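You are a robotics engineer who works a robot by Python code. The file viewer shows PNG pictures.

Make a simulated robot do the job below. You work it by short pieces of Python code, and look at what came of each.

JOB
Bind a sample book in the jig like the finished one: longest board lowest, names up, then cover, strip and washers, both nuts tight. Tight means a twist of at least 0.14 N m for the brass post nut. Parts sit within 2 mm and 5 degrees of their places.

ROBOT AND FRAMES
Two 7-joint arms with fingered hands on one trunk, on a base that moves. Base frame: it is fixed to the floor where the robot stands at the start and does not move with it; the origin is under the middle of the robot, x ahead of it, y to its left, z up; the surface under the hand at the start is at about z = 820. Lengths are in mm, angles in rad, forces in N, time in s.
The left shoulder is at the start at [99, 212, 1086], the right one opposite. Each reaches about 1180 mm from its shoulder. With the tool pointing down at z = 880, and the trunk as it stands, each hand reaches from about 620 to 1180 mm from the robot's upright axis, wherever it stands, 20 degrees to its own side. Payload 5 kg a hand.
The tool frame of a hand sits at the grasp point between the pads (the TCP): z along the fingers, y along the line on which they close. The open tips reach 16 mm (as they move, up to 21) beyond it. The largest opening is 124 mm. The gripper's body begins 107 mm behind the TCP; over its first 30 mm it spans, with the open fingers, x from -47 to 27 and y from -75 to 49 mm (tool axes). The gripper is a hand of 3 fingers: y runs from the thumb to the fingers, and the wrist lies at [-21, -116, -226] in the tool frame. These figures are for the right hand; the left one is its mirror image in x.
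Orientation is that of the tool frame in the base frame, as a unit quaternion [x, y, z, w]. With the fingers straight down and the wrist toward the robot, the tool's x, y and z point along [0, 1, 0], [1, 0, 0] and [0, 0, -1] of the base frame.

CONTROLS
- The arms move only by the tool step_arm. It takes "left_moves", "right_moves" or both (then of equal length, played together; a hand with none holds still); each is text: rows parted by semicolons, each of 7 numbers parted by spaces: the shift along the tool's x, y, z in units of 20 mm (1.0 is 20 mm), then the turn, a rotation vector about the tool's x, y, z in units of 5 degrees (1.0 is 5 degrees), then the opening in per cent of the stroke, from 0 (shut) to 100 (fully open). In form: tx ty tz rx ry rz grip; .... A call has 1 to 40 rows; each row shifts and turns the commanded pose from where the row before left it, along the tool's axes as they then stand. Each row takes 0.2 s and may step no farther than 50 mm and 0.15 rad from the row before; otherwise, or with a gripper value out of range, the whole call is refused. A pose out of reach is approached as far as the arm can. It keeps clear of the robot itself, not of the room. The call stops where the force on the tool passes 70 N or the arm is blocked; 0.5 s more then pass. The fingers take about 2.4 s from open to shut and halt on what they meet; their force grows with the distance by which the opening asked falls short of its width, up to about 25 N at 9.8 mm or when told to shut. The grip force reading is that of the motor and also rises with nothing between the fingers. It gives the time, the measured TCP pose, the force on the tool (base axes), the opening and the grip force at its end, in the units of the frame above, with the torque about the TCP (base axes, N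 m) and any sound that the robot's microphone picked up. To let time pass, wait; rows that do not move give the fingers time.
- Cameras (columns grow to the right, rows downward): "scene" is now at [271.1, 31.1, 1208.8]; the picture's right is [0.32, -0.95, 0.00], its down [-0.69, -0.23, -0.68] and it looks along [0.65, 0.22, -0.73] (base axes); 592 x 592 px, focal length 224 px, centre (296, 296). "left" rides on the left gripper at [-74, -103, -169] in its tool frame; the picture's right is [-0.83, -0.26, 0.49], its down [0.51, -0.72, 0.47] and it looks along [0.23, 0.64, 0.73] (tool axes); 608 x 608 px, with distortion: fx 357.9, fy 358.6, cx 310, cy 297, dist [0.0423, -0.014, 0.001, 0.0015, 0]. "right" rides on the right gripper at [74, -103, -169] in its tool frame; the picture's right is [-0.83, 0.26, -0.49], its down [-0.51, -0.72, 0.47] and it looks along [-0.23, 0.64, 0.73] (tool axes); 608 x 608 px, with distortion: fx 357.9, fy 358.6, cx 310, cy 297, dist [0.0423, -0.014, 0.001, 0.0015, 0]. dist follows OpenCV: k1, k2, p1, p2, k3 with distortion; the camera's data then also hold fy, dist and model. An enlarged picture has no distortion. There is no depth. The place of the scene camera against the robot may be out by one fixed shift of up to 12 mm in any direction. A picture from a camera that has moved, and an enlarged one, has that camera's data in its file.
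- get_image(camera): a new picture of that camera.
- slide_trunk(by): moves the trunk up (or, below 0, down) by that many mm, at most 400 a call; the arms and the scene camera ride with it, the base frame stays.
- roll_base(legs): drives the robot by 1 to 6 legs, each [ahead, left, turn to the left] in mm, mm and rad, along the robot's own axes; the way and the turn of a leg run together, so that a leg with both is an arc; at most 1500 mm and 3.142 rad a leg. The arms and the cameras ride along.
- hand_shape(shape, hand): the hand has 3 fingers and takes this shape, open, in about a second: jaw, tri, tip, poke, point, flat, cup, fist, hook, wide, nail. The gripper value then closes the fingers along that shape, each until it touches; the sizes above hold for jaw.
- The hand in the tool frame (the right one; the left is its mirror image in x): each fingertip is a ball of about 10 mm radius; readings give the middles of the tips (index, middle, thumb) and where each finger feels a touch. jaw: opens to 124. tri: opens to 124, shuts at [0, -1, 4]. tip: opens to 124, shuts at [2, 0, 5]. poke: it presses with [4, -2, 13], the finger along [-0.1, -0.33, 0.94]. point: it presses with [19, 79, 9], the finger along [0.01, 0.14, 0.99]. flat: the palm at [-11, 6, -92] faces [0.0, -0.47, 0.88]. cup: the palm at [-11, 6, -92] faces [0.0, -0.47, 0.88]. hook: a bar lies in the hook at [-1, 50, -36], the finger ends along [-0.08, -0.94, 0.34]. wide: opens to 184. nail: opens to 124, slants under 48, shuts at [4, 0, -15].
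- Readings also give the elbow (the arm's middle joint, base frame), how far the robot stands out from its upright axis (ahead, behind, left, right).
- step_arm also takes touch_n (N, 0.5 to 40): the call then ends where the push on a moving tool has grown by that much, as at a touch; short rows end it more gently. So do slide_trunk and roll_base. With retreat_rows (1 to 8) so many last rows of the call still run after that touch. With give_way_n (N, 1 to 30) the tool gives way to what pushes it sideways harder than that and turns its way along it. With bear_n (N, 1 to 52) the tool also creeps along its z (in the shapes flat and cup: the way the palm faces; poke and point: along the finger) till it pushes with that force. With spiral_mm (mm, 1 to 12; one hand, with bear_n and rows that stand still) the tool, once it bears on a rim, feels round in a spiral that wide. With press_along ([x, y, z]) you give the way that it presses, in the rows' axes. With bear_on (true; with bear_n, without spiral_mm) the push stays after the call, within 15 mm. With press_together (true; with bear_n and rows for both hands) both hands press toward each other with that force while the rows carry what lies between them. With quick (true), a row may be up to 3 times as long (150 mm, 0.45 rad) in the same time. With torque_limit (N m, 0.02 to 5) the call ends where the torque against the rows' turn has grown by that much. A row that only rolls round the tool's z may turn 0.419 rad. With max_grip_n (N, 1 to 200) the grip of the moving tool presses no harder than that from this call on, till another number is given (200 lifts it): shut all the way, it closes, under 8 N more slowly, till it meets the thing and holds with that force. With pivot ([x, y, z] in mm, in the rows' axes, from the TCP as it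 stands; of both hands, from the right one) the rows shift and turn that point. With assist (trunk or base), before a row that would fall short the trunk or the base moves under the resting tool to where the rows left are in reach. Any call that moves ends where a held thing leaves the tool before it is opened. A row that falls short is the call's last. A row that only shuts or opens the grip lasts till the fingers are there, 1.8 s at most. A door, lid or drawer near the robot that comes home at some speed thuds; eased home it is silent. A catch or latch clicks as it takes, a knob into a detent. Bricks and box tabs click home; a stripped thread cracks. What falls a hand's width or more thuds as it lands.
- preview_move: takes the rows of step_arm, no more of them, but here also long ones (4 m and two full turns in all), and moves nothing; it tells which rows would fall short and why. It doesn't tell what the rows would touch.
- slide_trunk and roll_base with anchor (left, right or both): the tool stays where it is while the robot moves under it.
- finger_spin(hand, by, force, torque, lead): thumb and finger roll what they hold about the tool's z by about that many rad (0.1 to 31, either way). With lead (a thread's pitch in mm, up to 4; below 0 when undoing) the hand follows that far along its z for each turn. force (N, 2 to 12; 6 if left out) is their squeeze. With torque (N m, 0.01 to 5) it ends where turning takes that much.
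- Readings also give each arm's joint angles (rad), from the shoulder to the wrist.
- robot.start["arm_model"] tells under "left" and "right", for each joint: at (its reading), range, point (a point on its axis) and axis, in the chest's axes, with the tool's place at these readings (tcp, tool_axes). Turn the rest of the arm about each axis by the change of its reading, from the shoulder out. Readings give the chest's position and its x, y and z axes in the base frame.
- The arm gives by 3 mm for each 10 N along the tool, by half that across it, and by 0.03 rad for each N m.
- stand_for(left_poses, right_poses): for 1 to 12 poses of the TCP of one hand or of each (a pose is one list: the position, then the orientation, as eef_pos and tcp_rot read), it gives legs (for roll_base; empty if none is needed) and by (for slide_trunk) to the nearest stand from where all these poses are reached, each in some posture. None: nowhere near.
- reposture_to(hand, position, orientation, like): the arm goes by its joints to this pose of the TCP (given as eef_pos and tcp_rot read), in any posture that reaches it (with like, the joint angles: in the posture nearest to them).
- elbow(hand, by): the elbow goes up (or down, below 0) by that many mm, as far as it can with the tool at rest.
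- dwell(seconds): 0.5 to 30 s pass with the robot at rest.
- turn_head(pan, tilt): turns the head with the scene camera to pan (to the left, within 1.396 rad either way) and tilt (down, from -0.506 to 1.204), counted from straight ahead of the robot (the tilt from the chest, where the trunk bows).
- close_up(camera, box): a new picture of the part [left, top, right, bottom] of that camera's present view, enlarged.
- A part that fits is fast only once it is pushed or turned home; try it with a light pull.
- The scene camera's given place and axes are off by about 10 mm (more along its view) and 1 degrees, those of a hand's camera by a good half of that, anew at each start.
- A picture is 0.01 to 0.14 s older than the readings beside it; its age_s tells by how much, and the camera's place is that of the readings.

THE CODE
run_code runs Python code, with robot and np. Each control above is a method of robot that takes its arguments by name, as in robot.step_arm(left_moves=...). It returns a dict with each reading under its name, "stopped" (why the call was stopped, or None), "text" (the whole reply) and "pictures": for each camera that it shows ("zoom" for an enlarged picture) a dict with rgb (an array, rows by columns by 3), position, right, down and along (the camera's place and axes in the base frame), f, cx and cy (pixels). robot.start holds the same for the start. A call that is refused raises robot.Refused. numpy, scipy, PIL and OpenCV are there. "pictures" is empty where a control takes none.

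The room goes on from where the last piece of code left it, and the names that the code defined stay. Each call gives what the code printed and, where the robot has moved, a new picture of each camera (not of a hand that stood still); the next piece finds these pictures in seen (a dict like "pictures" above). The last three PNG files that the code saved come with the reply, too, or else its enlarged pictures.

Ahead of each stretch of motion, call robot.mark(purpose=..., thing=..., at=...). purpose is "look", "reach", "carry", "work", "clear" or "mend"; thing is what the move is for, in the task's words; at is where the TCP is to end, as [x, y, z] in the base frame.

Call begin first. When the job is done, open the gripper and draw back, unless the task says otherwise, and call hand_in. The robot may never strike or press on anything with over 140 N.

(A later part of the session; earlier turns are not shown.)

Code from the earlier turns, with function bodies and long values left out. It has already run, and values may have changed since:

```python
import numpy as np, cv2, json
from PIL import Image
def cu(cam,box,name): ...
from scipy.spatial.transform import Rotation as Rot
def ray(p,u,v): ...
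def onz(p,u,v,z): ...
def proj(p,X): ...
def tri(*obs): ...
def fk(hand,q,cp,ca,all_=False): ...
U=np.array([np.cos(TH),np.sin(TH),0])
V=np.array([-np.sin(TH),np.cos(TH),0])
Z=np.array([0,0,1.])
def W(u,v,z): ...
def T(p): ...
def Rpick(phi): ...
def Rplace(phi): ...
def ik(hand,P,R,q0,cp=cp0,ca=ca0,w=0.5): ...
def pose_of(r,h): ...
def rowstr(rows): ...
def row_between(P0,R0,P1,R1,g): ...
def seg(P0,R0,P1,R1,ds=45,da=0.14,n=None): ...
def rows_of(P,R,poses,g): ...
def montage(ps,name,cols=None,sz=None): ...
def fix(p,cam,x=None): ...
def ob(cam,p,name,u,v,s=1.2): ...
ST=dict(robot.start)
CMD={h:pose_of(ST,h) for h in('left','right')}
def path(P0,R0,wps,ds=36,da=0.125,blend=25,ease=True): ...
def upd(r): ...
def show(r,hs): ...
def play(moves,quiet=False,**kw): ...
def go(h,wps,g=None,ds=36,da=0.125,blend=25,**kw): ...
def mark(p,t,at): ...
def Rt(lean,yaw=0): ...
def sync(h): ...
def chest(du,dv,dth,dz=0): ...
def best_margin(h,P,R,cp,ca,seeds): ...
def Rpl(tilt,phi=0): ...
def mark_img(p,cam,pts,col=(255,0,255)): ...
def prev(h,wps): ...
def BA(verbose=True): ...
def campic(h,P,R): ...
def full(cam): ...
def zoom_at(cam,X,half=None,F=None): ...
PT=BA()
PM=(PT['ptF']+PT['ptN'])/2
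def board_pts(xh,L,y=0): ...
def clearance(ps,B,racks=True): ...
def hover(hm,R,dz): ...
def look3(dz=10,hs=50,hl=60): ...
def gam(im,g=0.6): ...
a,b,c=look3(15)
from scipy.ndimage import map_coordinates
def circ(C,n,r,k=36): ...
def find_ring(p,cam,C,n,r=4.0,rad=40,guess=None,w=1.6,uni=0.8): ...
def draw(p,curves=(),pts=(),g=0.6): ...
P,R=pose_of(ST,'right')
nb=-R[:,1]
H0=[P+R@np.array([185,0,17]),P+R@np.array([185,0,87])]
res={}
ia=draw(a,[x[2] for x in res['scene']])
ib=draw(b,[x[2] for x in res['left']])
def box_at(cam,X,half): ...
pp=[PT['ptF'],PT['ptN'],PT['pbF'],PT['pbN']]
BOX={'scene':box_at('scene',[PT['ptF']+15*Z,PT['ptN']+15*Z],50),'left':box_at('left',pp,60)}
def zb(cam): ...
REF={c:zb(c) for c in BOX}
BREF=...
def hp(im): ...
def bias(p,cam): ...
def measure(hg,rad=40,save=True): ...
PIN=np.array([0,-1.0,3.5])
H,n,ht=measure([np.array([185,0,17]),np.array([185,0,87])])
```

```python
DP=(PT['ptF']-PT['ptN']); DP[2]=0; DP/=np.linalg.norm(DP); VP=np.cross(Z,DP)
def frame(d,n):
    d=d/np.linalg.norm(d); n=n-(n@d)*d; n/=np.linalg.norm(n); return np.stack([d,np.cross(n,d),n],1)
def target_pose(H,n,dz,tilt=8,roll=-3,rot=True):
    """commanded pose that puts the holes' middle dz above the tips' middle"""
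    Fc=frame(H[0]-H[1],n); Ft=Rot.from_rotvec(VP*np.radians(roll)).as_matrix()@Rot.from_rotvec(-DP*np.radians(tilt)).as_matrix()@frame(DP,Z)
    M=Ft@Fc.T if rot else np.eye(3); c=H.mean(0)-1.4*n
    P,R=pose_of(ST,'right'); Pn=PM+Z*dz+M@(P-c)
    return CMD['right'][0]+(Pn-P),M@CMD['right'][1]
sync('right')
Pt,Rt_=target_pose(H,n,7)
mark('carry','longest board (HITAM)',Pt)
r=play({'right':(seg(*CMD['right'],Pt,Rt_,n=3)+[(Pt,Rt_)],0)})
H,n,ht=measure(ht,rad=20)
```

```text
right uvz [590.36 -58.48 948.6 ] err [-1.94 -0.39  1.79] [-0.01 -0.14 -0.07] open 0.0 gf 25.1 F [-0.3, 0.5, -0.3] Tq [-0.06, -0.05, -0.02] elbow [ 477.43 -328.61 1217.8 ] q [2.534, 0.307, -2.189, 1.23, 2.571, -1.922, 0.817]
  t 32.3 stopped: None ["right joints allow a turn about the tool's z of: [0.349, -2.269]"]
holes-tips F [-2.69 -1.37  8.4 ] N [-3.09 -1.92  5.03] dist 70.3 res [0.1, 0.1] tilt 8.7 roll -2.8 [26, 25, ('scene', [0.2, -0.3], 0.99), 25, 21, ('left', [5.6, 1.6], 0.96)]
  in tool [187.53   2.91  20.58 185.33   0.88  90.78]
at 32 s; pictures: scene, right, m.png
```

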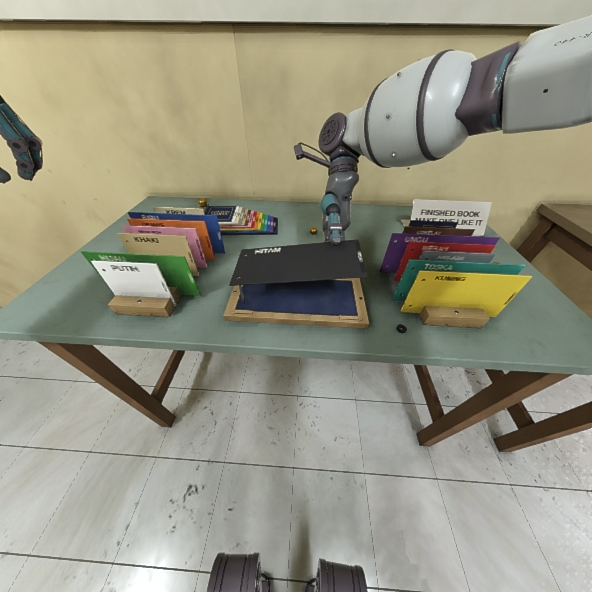

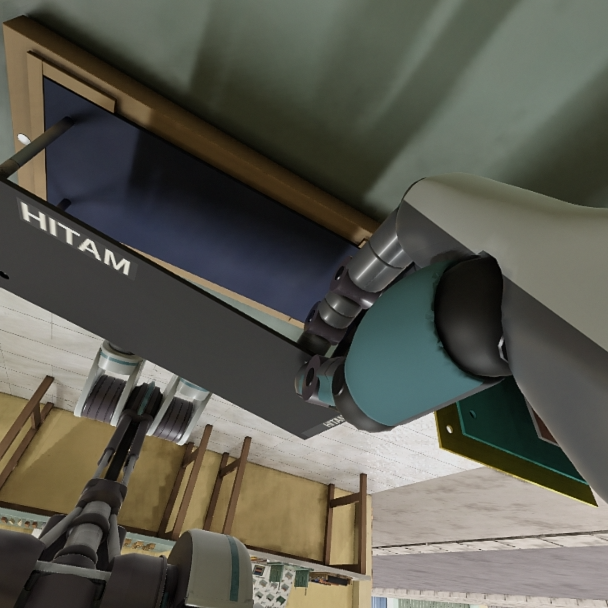

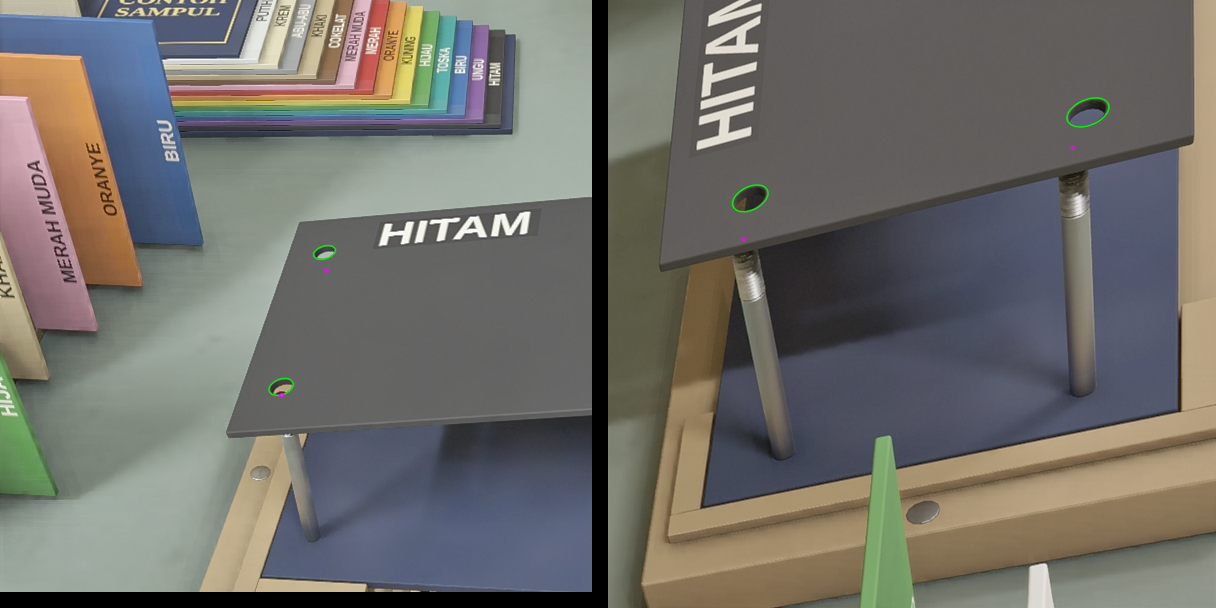

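```python
sync('right')
Pt,Rt_=target_pose(H,n,5.5,rot=False)
r=play({'right':([(Pt,Rt_)]*2,0)})
H,n,ht=measure(ht,rad=14)
```

```text
right uvz [594.07 -56.13 947.5 ] err [0.82 0.7  0.11] [ 0.1  -0.14  0.05] open 0.0 gf 25.2 F [-0.1, -0.4, -0.8] Tq [-0.04, -0.05, 0.01] elbow [ 473.24 -324.42 1212.6 ] q [2.527, 0.3, -2.185, 1.216, 2.569, -1.925, 0.813]
  t 33.1 stopped: None ["right joints allow a turn about the tool's z of: [0.349, -2.269]"]
holes-tips F [0.47 1.59 7.56] N [0.11 0.96 3.83] dist 70.3 res [0.2, 0.0] tilt 8.6 roll -3.1 [26, 24, ('scene', [0.0, -0.2], 0.98), 25, 21, ('left', [6.0, 1.4], 0.96)]
  in tool [188.13   2.92  20.76 186.03   1.22  90.96]
at 33 s; pictures: scene, right, m.png
```

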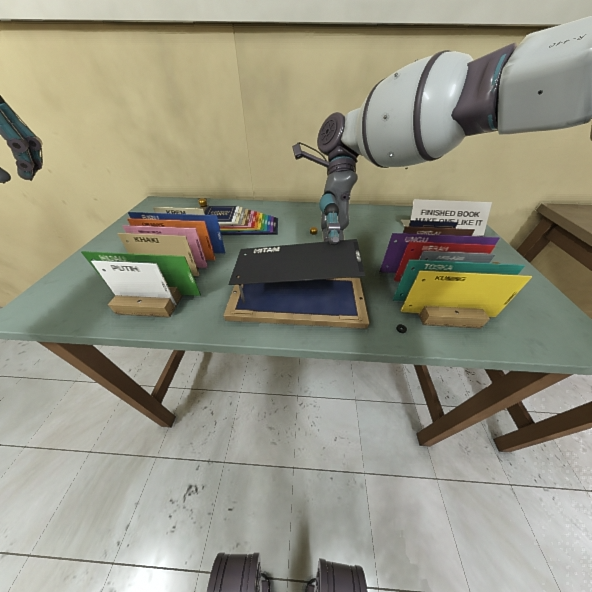

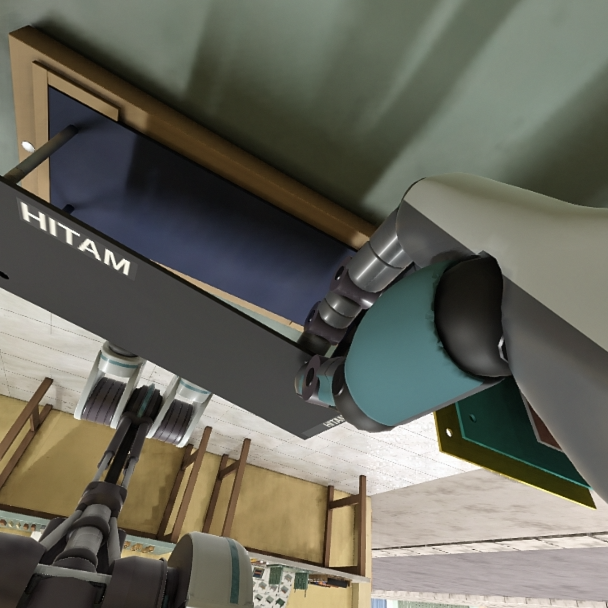

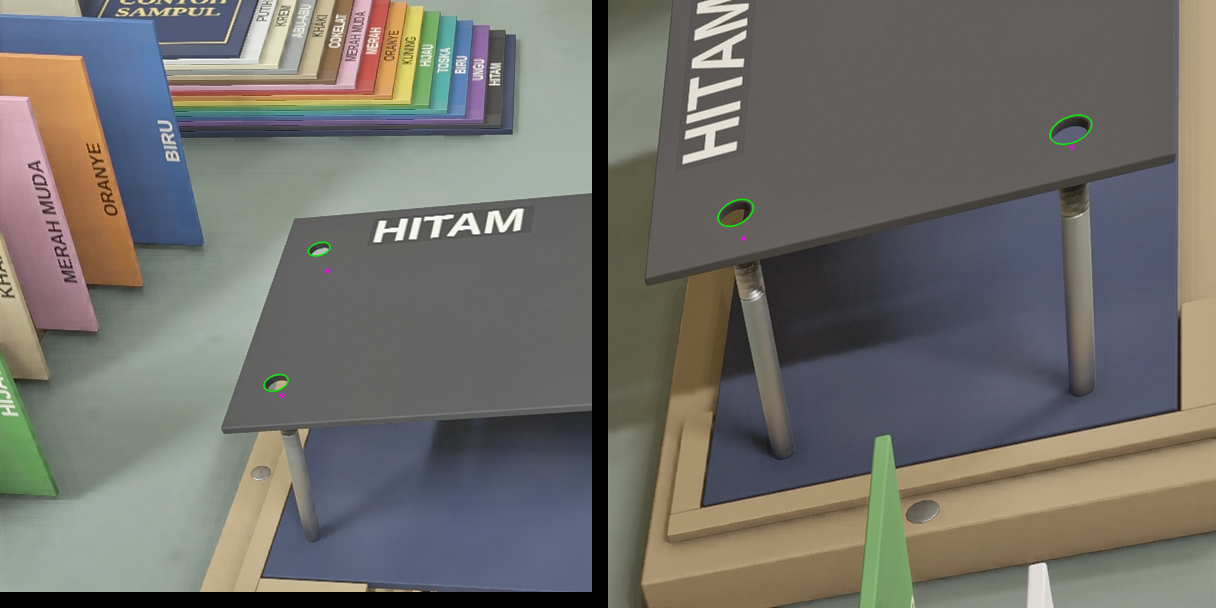

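```python
sync('right'); P,R=CMD['right']
p1=P+W(-0.2,-0.9,-1.5); p2=P+W(-0.2,-0.9,-17)
mark('carry','longest board (HITAM)',p2)
r=play({'right':([(p1,R)]+seg(p1,R,p2,R,n=5),0)},touch_n=2.5)
H,n,ht=measure(ht,rad=14)
```

```text
right uvz [593.01 -58.23 930.8 ] err [-0.86 -1.2   0.3 ] [ 0.1  -0.14  0.05] open 0.0 gf 24.8 F [0.8, 0.3, -1.4] Tq [-0.01, -0.05, 0.0] elbow [ 475.75 -323.11 1202.4 ] q [2.505, 0.302, -2.183, 1.215, 2.55, -1.911, 0.808]
  t 34.8 stopped: None ["right joints allow a turn about the tool's z of: [0.524, -2.269]"]
holes-tips F [ 0.89  0.35 -9.47] N [  1.07  -0.46 -13.6 ] dist 69.7 res [0.1, 0.0] tilt 8.6 roll -3.5 [6, 2, ('scene', [-0.1, -0.2], 0.51), -1, -2, ('left', [5.8, 1.7], 0.9)]
  in tool [189.06   3.25  19.34 186.84   2.01  89.02]
at 35 s; pictures: scene, right, m.png
```

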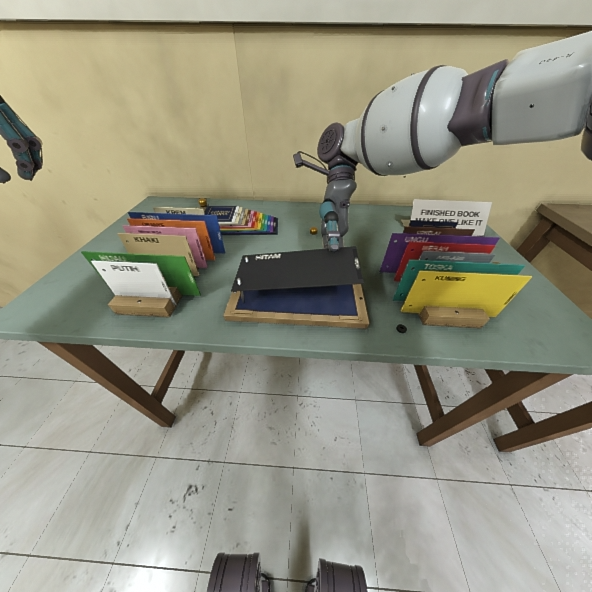

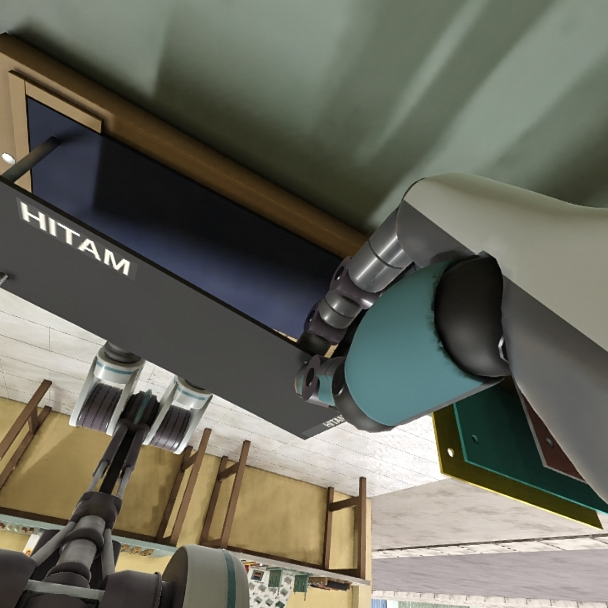

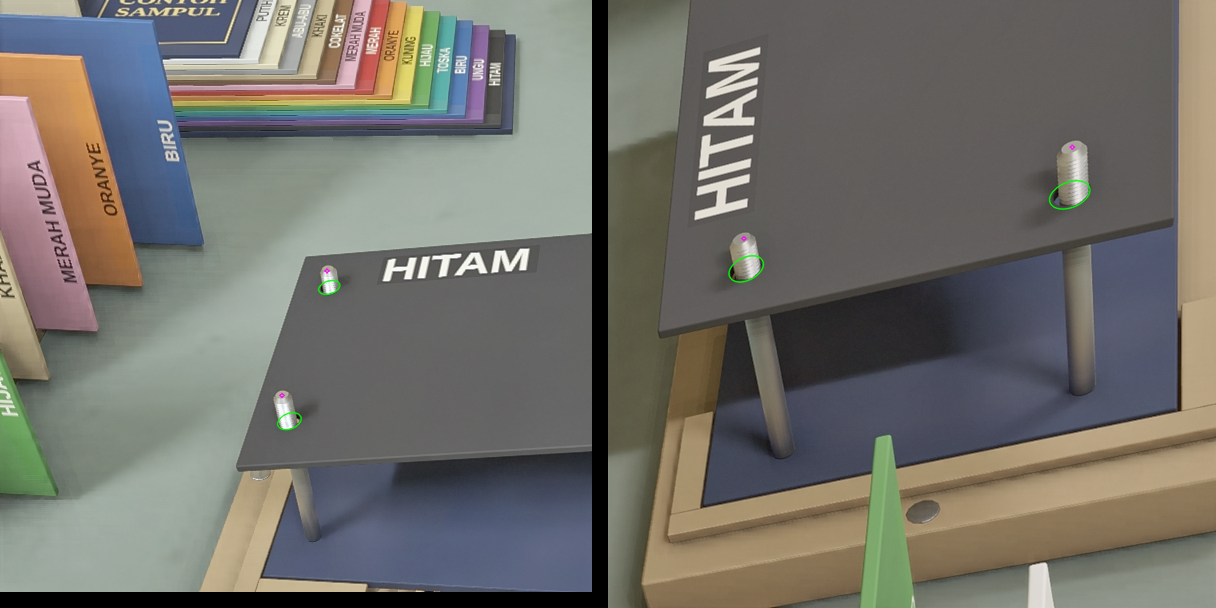

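```python
sync('right'); P,R=CMD['right']
p2=P+W(-0.5,0.3,-45)
mark('carry','longest board (HITAM)',p2)
r=play({'right':(seg(P,R,p2,R,n=9),0)},touch_n=3)
print(r['right_fingertips'],r.get('right_touch'))
montage([gam(zb(c)['rgb']) for c in BOX],'m.png')
```

```text
right uvz [595.51 -57.74 886.5 ] err [3.   0.19 0.7 ] [ 0.12 -0.04 -0.07] open 0.0 gf 25.4 F [-0.5, -0.1, -0.8] Tq [-0.01, -0.01, -0.03] elbow [ 481.16 -326.57 1166.1 ] q [2.426, 0.311, -2.143, 1.203, 2.484, -1.887, 0.817]
  t 37.1 stopped: None ["right joints allow a turn about the tool's z of: [0.524, -2.094]"]
[[8.0, 8.6, 4.8], [-16.0, 9.4, 3.9], [-0.2, -8.5, 2.4]] [[8.5, 3.2, 3.9], [-15.3, 2.7, 4.0], [0.5, 0.3, 3.3]]
at 37 s; pictures: scene, right, m.png
```

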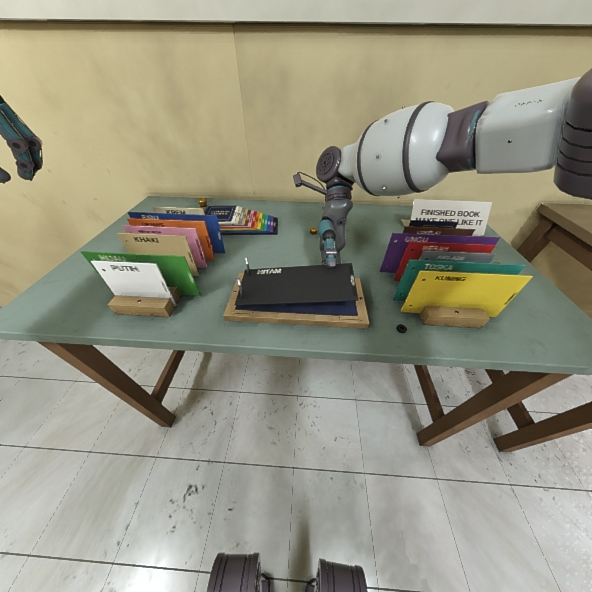

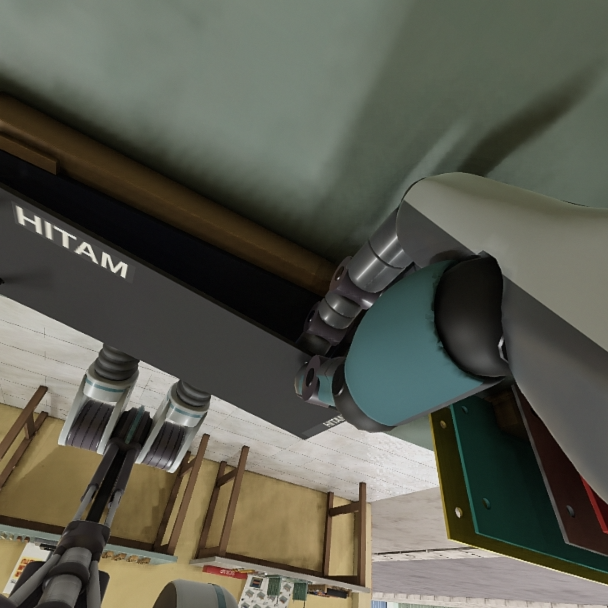

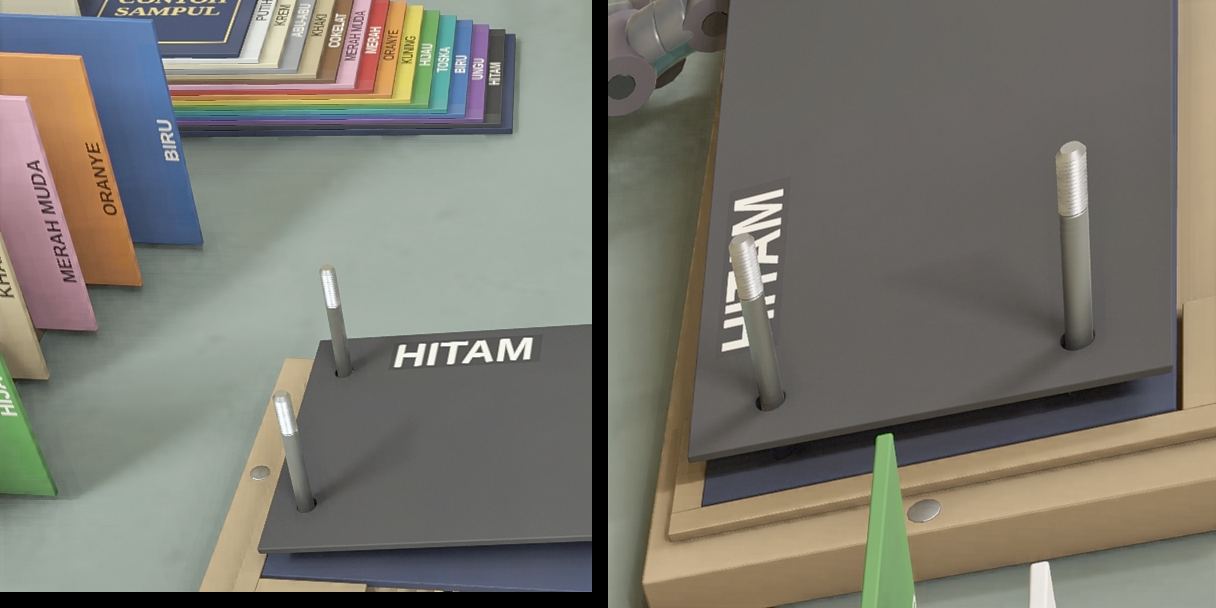

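```python
sync('right'); P,R=CMD['right']
pe=P+W(32,0,3)
mark('clear','longest board (HITAM)',pe)
ps=[(P+W(0,0,1),R),(P+W(4,0,2),R),(P+W(12,0,2),R),(P+W(23,0,2),R),(pe,R)]
r=play({'right':([(P,R)]+ps,7)})
print(r['right_fingertips'],r.get('right_touch'))
montage([gam(zb(c)['rgb']) for c in BOX],'m.png')
s1=cu('scene',[220,235,375,340],'a.png')
```

```text
right uvz [626.69 -56.61 888.8 ] err [-0.82  1.13 -0.7 ] [ 0.12 -0.04 -0.07] open 6.8 gf 0.0 F [1.0, -0.2, -0.4] Tq [0.02, 0.01, -0.01] elbow [ 494.18 -303.4  1157.4 ] q [2.391, 0.26, -2.126, 1.059, 2.464, -1.957, 0.766]
  t 39.6 stopped: None ["right joints allow a turn about the tool's z of: [0.349, -1.92]"]
[[8.1, 12.1, 4.7], [-16.0, 14.5, 5.3], [-1.1, -14.5, 4.3]] None
at 40 s; pictures: scene, right, m.png, a.png
```

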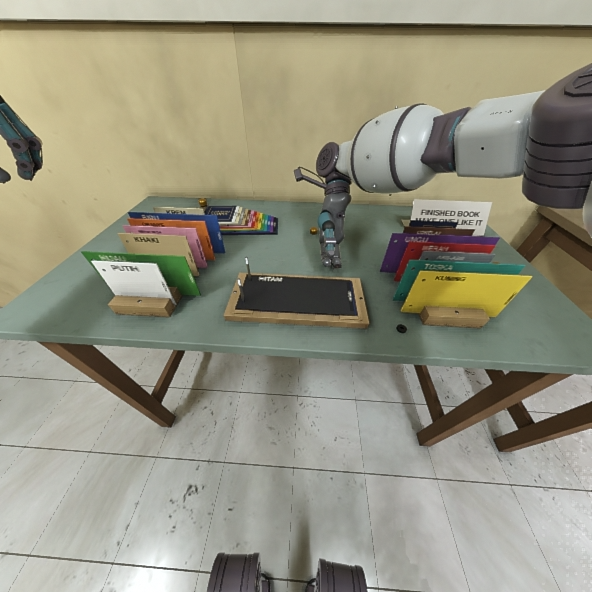

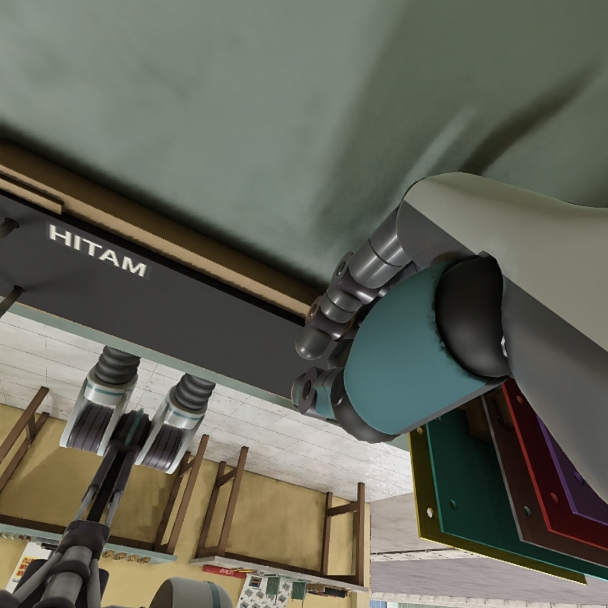

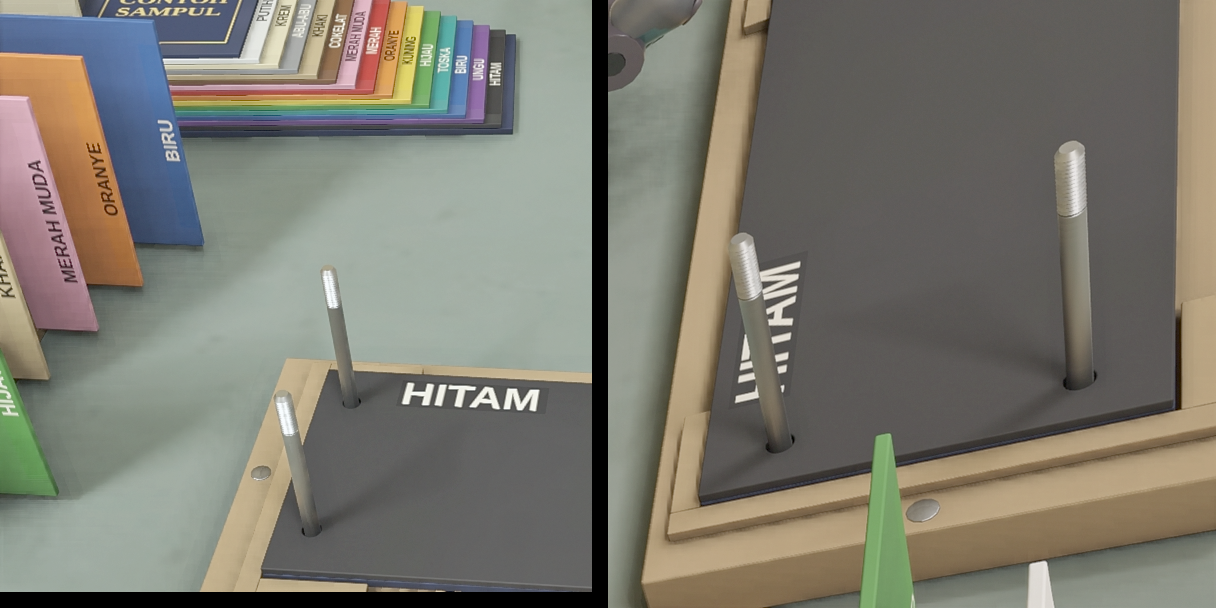

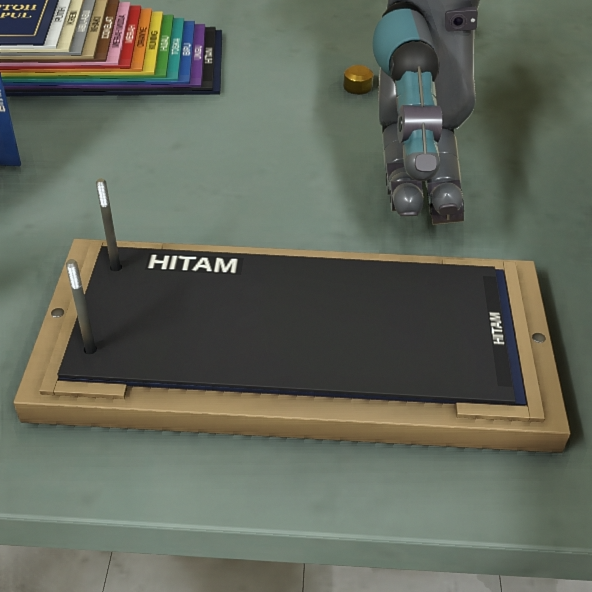

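```python
HAND=np.array([[x,y,z] for x in(-37,0,31) for y,z in((0,16),(45,0),(62,-40),(55,-90),(-40,-20),(-70,-70),(-80,-120),(40,-140))]+[[74,-103,-169],[100,-120,-160],[100,-80,-160]])
RACKS=[(495,755,215,470,937),(520,740,-440,-190,937),(495,590,115,140,911)]
def clearance(ps,B):
    out=[]
    for P,R in ps:
        X=T(P+B@R.T); c=999
        for (u0,u1,v0,v1,zt) in RACKS:
            m=(X[:,0]>u0)&(X[:,0]<u1)&(X[:,1]>v0)&(X[:,1]<v1)
            if m.any(): c=min(c,(X[m,2]-zt).min())
        out.append(round(c))
    return out
def reach_ok(ps,g=0):
    t=robot.preview_move(right_moves=rowstr(rows_of(*CMD['right'],ps,g)))['text']
    if not t.startswith('every row'): raise RuntimeError(t)
def brief(r,h='right'):
    P,R=pose_of(r,h); print('  at',T(P),'open',r[h+'_opening'],'gf',r[h+'_grasp_force'],'F',r[h+'_force'],'touch',r.get(h+'_touch'),'q6',r[h+'_joint angles'][5],[l for l in r['text'].split('\n') if 'sound' in l or 'heard' in l or 'reach' in l])
def to_board(name,u,v,g=10):
    sync('right'); P,R=CMD['right']; p=T(P); Rg=Rt(2.7,0.4); s=np.sign(v)
    end=W(u+1.2,v,957)
    if s<0: wps=[(W(p[0]+3,p[1]-8,965),Rt(78)),(W((p[0]+u)/2,min(p[1]-70,-165),1015),Rt(50)),(W(u+3,v+25,1000),Rg),(W(u+2,v,980),Rg),(end,Rg)]
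    else: wps=[(W(p[0]+3,p[1]+5,965),Rt(78)),(W((p[0]+u)/2,max(p[1]+70,150),1020),Rt(50)),(W(u+3,v-25,1000),Rg),(W(u+2,v,980),Rg),(end,Rg)]
    ps=path(P,R,wps,ds=36,da=0.125,blend=25); c=clearance(ps,HAND); assert min(c[:-4])>12,c
    reach_ok(ps); mark('reach','board '+name,W(u,v,931))
    r=play({'right':(ps,g)},quiet=True); brief(r); assert not r['stopped']
def grip_board(name,u,v,g=10,z=931):
    sync('right'); P,R=CMD['right']; tgt=W(u,v,z)
    p1=W(u+0.9,v,T(P)[2]-5)
    r=play({'right':([(p1,R)]+seg(p1,R,tgt,R,n=5),g)},quiet=True,touch_n=3); brief(r); assert not r['stopped']
    r=play({'right':([CMD['right']],0)},quiet=True); brief(r); assert r['right_grasp_force']>15
def carry(name,vh,L,dz=18,tilt=8,roll=-3):
    global ht
    sync('right'); P,R=CMD['right']; p=T(P); xh=vh-p[1]; zt=p[2]-936.6
    ht=np.array([[xh+2,1.5,zt+19+3],[xh+1,0.5,zt+89+3]])
    Rh=Rot.from_rotvec(V*np.radians(roll-1)).as_matrix()@Rpl(tilt-0.5); Ph=hover(ht.mean(0),Rh,dz); up=P-R[:,2]*128; q=T(Ph)
    ps=[(P-R[:,2]*d,R) for d in(6,18,38)]
    ps+=path(ps[-1][0],R,[(up+Z*8,R),(W((p[0]+q[0])/2,p[1]+(q[1]-p[1])*0.45,1052),Rt(48)),(Ph+W(0,np.sign(p[1])*12,48),Rt(84)),(Ph,Rh)],ds=34,da=0.115,blend=18)[1:]
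    B=board_pts(xh,L); c=clearance(ps,B); moved=[k for k,(a_,b_) in enumerate(ps) if np.linalg.norm(np.cross(a_-P,R[:,2]))>2.5 or Rot.from_matrix(R.T@b_).magnitude()>0.02]
    assert min(c[k] for k in moved)>5,c
    reach_ok(ps); mark('carry','board '+name,Ph)
    r=play({'right':(ps,0)},quiet=True); brief(r); assert not r['stopped'] and r['right_grasp_force']>15
print(T(PT['UNGU_l']),T(PT['UNGU_r']),T(PT['COK_r']),T(PT['UNGU_h']))
to_board('UNGU',661,-398)
o4=zoom_at('right',[pose_of(ST,'right')[0]],110)
def edge_pts(n): return [PT[n+'_l']+(PT[n+'_r']-PT[n+'_l'])*t for t in np.linspace(0,1,9)]
Image.fromarray(mark_img(o4,'right',edge_pts('UNGU')+edge_pts('COK')+edge_pts('MERAH'))).save('a.png')
```

```text
[ 661.91 -195.81  936.69] [ 663.45 -437.76  936.83] [ 698.   -399.78  936.73] [ 659.88 -209.71  918.08]
  at [ 660.62 -398.29  957.1 ] open 11.4 gf 0.1 F [0.4, -0.4, -1.0] touch None q6 -1.203 []
at 43 s; pictures: scene, right, a.png
```

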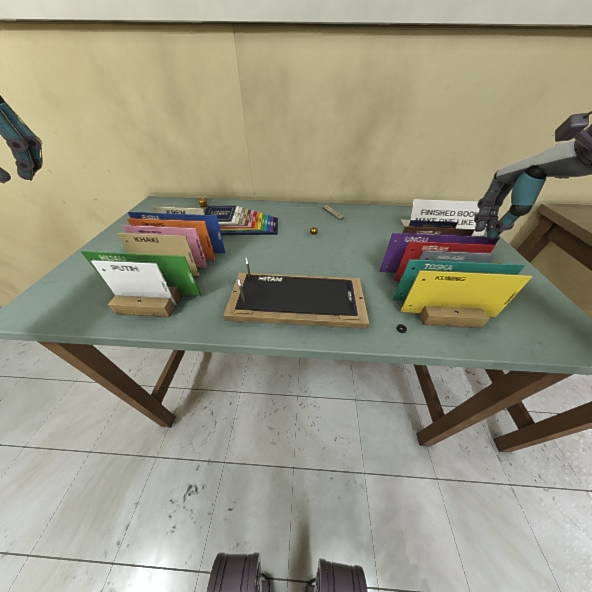

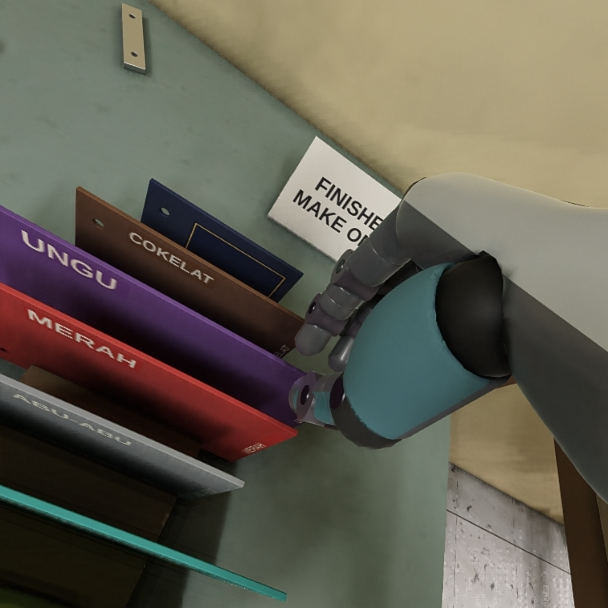

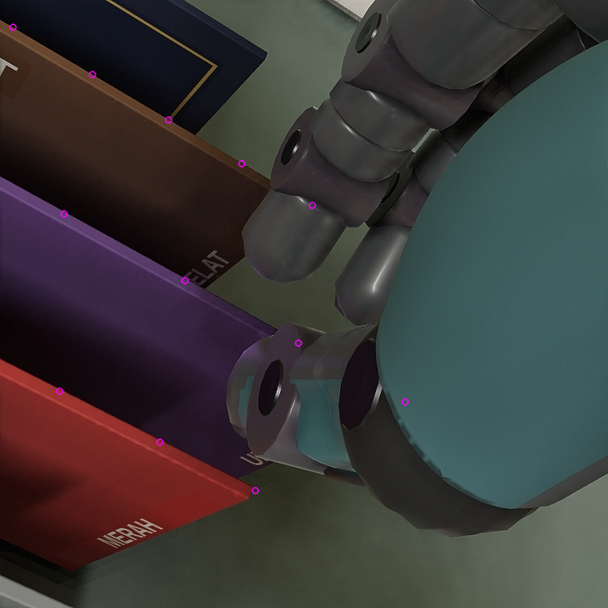

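```python
grip_board('UNGU',659.8,-398)
carry('UNGU',-209.7,241)
H,n,ht=measure(ht)
```

```text
at [ 659.97 -398.02  930.2 ] open 11.4 gf 0.1 F [-1.0, -0.2, 0.7] touch [[10.8, 35.3, -8.0], None, None] q6 -1.157 []
  at [ 660.11 -398.26  930.1 ] open 0.0 gf 24.6 F [0.9, -1.5, 1.7] touch [[8.8, 1.0, 4.9], [-14.8, 0.9, 4.0], [-0.5, -1.8, 3.1]] q6 -1.157 []
  at [591.77 -57.81 958.  ] open 0.0 gf 24.8 F [-0.3, 0.2, 0.4] touch [[4.7, 0.5, 5.7], [-15.5, 1.7, 4.2], [-1.6, -1.5, 3.0]] q6 -2.019 []
holes-tips F [-5.9 -2.2 21.4] N [-3.39 -2.33  6.92] dist 68.8 res [2.9, 4.6] tilt 6.6 roll -12.1 [25, 24, ('scene', [0.1, -0.2], 0.95), -1, 0, ('left', [7.5, -6.6], 0.95)]
  in tool [185.83  -1.53  21.91 186.76   8.53  89.98]
at 51 s; pictures: scene, right, m.png
```

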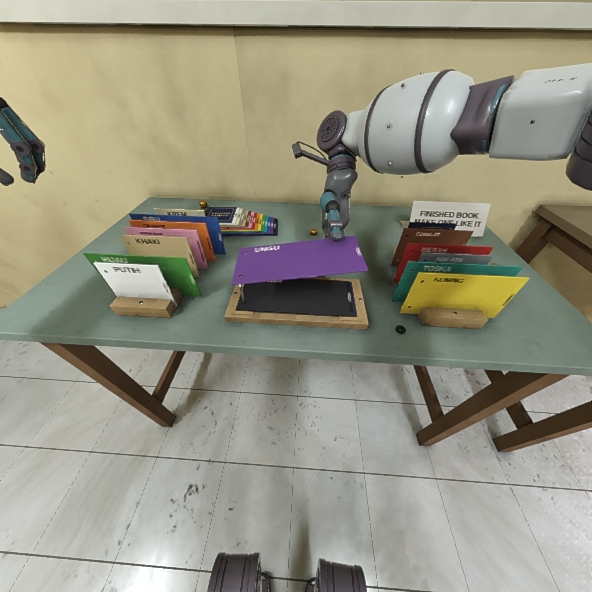

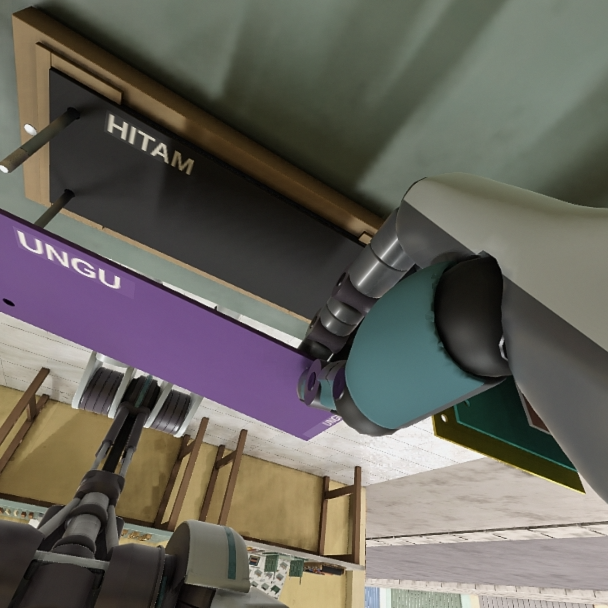

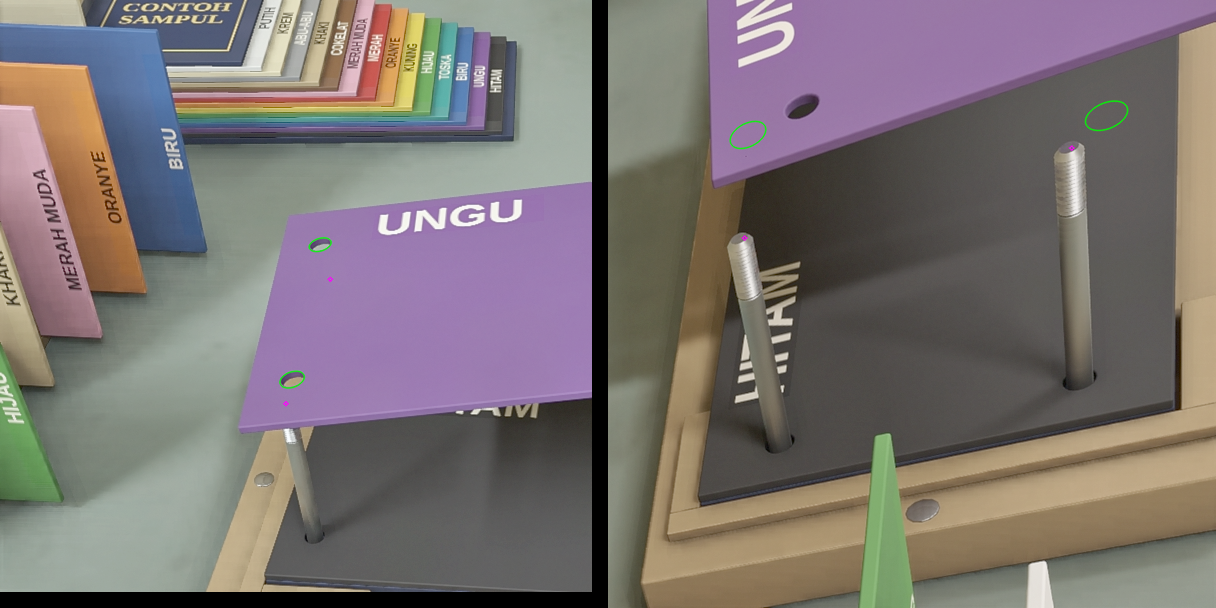

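```python
def measure(hg,rad=40,save=True,quiet=False):
    global MQ
    P,R=pose_of(ST,'right'); H0=[P+R@h for h in hg]
    n=np.cross(H0[0]-P,H0[1]-P); n*=np.sign(n[2])/np.linalg.norm(n)
    obs=[[],[]]; ims=[]; sc=[]; qs=[]
    for cam in('scene','left'):
        p0=zb(cam); bs,q=bias(p0,cam); cur=[]; qs.append(round(q,2))
        if q<0.6: bs=BREF[cam]
        p=zoom_at(cam,H0,50 if cam=='scene' else 62); bs=bs*p['f']/p0['f']
        for k in(0,1):
            c,s,E=find_ring(p,cam,H0[k],n,rad=rad*(0.6 if cam=='scene' else 1),guess=proj(fix(p,cam),H0[k])[0]+bs); obs[k].append((fix(p,cam),*(c-bs))); cur.append(E); sc.append(round(s))
        tips=proj(fix(p,cam),np.array([PT['ptF'],PT['ptN']]))+bs
        ims.append(draw(p,cur,tips))
    H=[];rs=[]
    for o in obs: X,e=tri(*o); H.append(X); rs.append(e[0])
    H=np.array(H)
    n=np.cross(H[0]-(P+R@PIN),H[1]-(P+R@PIN)); n*=np.sign(n[2])/np.linalg.norm(n)
    if save: montage([i[100:500,60:560] for i in ims],'m.png')
    Hm=H-1.4*n; d=np.linalg.norm(H[0]-H[1]); ht=(H-P)@R
    MQ=dict(ok=min(sc)>9 and max(rs)<0.8 and abs(d-70.1)<1.0,F=T(Hm[0]-PT['ptF']),N=T(Hm[1]-PT['ptN']),sc=sc)
    if not quiet: print('holes F',MQ['F'].round(1),'N',MQ['N'].round(1),'d %.1f'%d,'res',rs,'tilt %.1f roll %.1f'%(np.degrees(np.arcsin(n@V)),np.degrees(np.arcsin(n@U))),sc,qs,'tool',ht.ravel().round(1))
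    return H,n,ht
H,n,ht=measure(np.array([[188,1,30],[184,0,100.]]),rad=80)
```

```text
holes F [-16.7  -4.2  25.6] N [-17.1 -10.7  24.5] d 70.5 res [0.1, 0.3] tilt 6.4 roll -1.5 [25, 25, 25, 25] [0.95, 0.96] tool [183.2  -6.1  32.2 176.   -8.6 102.3]
at 51 s; pictures: m.png
```

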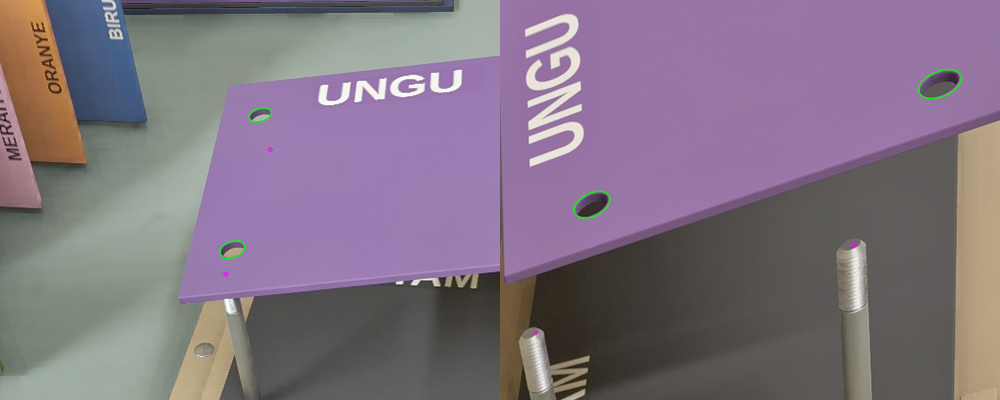

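```python
def align(name,tilt=8,roll=-3,dz=7):
    global H,n,ht
    assert MQ['ok'],MQ
    for it in range(3):
        sync('right'); Pt,Rq=target_pose(H,n,dz if it==0 else dz-1,tilt,roll,rot=(it==0 or abs(MQ['F'][1]-MQ['N'][1])>1.0))
        if it==0: mark('carry','board '+name,Pt)
        d=np.linalg.norm(Pt-CMD['right'][0]); 
        ps=seg(*CMD['right'],Pt,Rq,n=3 if it==0 else 1)
        if it==0 and d>12:
            ps=[(p+Z*o,r_) for (p,r_),o in zip(ps,(2,2,0))]
        r=play({'right':(ps+[ps[-1]],0)},quiet=True); assert not r['stopped']
        H,n,ht=measure(ht,rad=22); assert MQ['ok'],MQ
        e=(MQ['F']+MQ['N'])[:2]/2
        if np.linalg.norm(e)<2.3 and abs(MQ['F'][1]-MQ['N'][1])<=1.3: break
def thread(name,depth=11):
    global H,n,ht
    sync('right'); P,R=CMD['right']; e=(MQ['F']+MQ['N'])/2; low=min(MQ['F'][2],MQ['N'][2])
    c=W(-e[0]*0.85,-e[1]*0.85,0)
    p1=P+c-Z*np.clip(low-3.5,0,3); p2=P+c-Z*(e[2]+depth)
    r=play({'right':([(p1,R),(p1,R)]+seg(p1,R,p2,R,n=5),0)},quiet=True,touch_n=3); brief(r)
    P2,R2=pose_of(ST,'right'); exp=P2+ht@R2.T
    # a hole resting on a post tip would still show as a clean ring at tip height
    stuck=[(np.r_[e_[:2],PM[2]+3.2]-P2)@R2 for e_ in exp]
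    measure(np.array(stuck),rad=14,quiet=True); sc=MQ['sc']
    print('  expected hole height',(exp[:,2]-PM[2]).round(1),'ring scores at tip height',sc)
    montage([gam(zb(c)['rgb'])[:,:] [100:500,60:560] for c in BOX],'m.png')
    assert max(sc)<13 and not r['stopped']
align('UNGU'); thread('UNGU')
```

```text
holes F [ 3.6  1.1 11. ] N [3.  2.3 6.8] d 70.6 res [0.2, 0.3] tilt 7.2 roll -3.3 [25, 26, 26, 26] [0.96, 0.97] tool [185.4  -7.4  29.8 179.1 -10.1 100. ]
holes F [ 0.5 -0.4  7.9] N [-0.2 -0.3  4. ] d 70.6 res [0.0, 0.2] tilt 7.8 roll -3.2 [25, 25, 26, 26] [0.95, 0.97] tool [183.9  -8.8  28.9 177.9 -11.4  99.2]
  at [589.58 -56.73 929.  ] open 0.0 gf 25.6 F [0.7, -0.6, -0.3] touch [[7.3, 1.7, 5.0], [-15.2, 0.9, 3.8], [-0.7, -1.6, 3.1]] q6 -1.936 []
  expected hole height [ -6.6 -10.5] ring scores at tip height [2, 3, -2, -1]
at 55 s; pictures: scene, right, m.png
```

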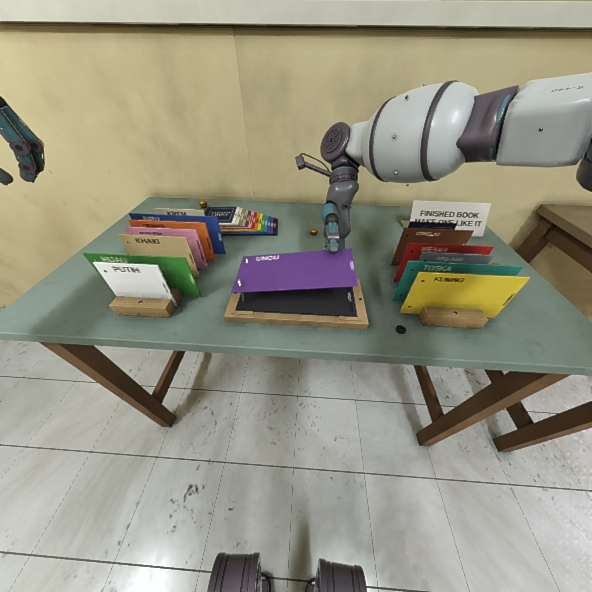

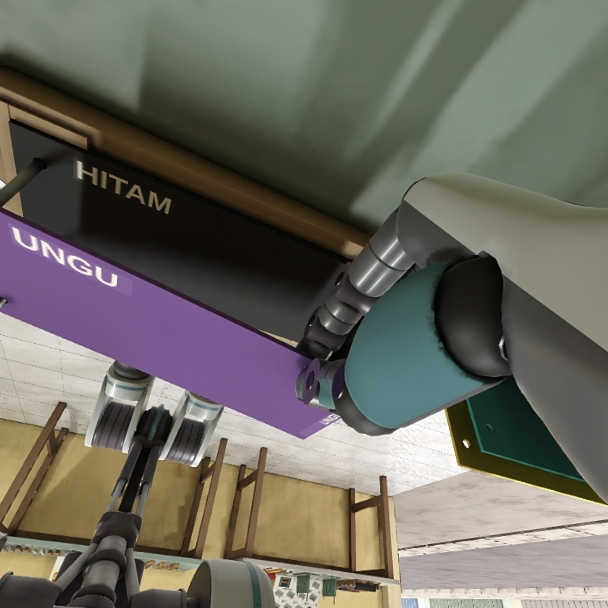

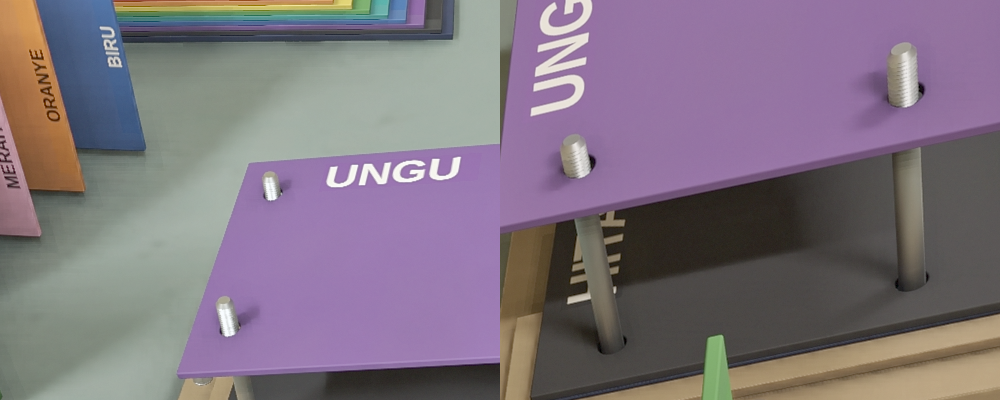

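```python
TB=3.0; Z0=843.0
def lay(name,k,under=43.5,g=7):
    sync('right'); P,R=CMD['right']; top=Z0+TB*(k-1); hm=(P+ht@R.T).mean(0)[2]-1.4
    d=min(P[2]-(top+under),hm-(top+7)); p2=P-Z*d
    if d>1:
        r=play({'right':(seg(P,R,p2,R,n=int(np.ceil(d/5))),0)},quiet=True,touch_n=4); brief(r)
    sync('right'); P,R=CMD['right']; pe=P+W(32,0,3)
    mark('clear','board '+name,pe)
    r=play({'right':([(P,R),(P+W(0,0,1),R),(P+W(4,0,2),R),(P+W(12,0,2),R),(P+W(23,0,2),R),(pe,R)],g)},quiet=True); brief(r)
def outline(k,L):
    z=Z0+TB*k; c=PM.copy(); c[2]=z
    return np.array([c+DP*s*55+VP*t for s,t in((1,14),(1,14-L),(-1,14-L),(-1,14))])
def check(k,L):
    ims=[]
    for cam,half in(('scene',76),('left',75)):
        O=outline(k,L); p0=zb(cam); bs,q=bias(p0,cam); p=zoom_at(cam,O,half); bs=bs*p['f']/p0['f']
        ims.append(draw(p,[],proj(fix(p,cam),O)+bs,0.75))
    ims[0]=ims[0][130:460]; Image.fromarray(ims[0]).save('m.png'); Image.fromarray(ims[1]).save('n.png')
lay('UNGU',2); check(2,240)
```

```text
at [591.   -57.61 889.6 ] open 0.0 gf 24.5 F [-0.8, 0.3, -0.3] touch [[6.6, 1.7, 4.1], [-14.9, 0.7, 4.4], [-0.4, -2.3, 2.5]] q6 -1.899 []
  at [623.34 -56.78 893.5 ] open 9.0 gf 0.2 F [0.1, -0.9, 0.4] touch None q6 -1.955 []
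at 59 s; pictures: scene, right, m.png, n.png
```

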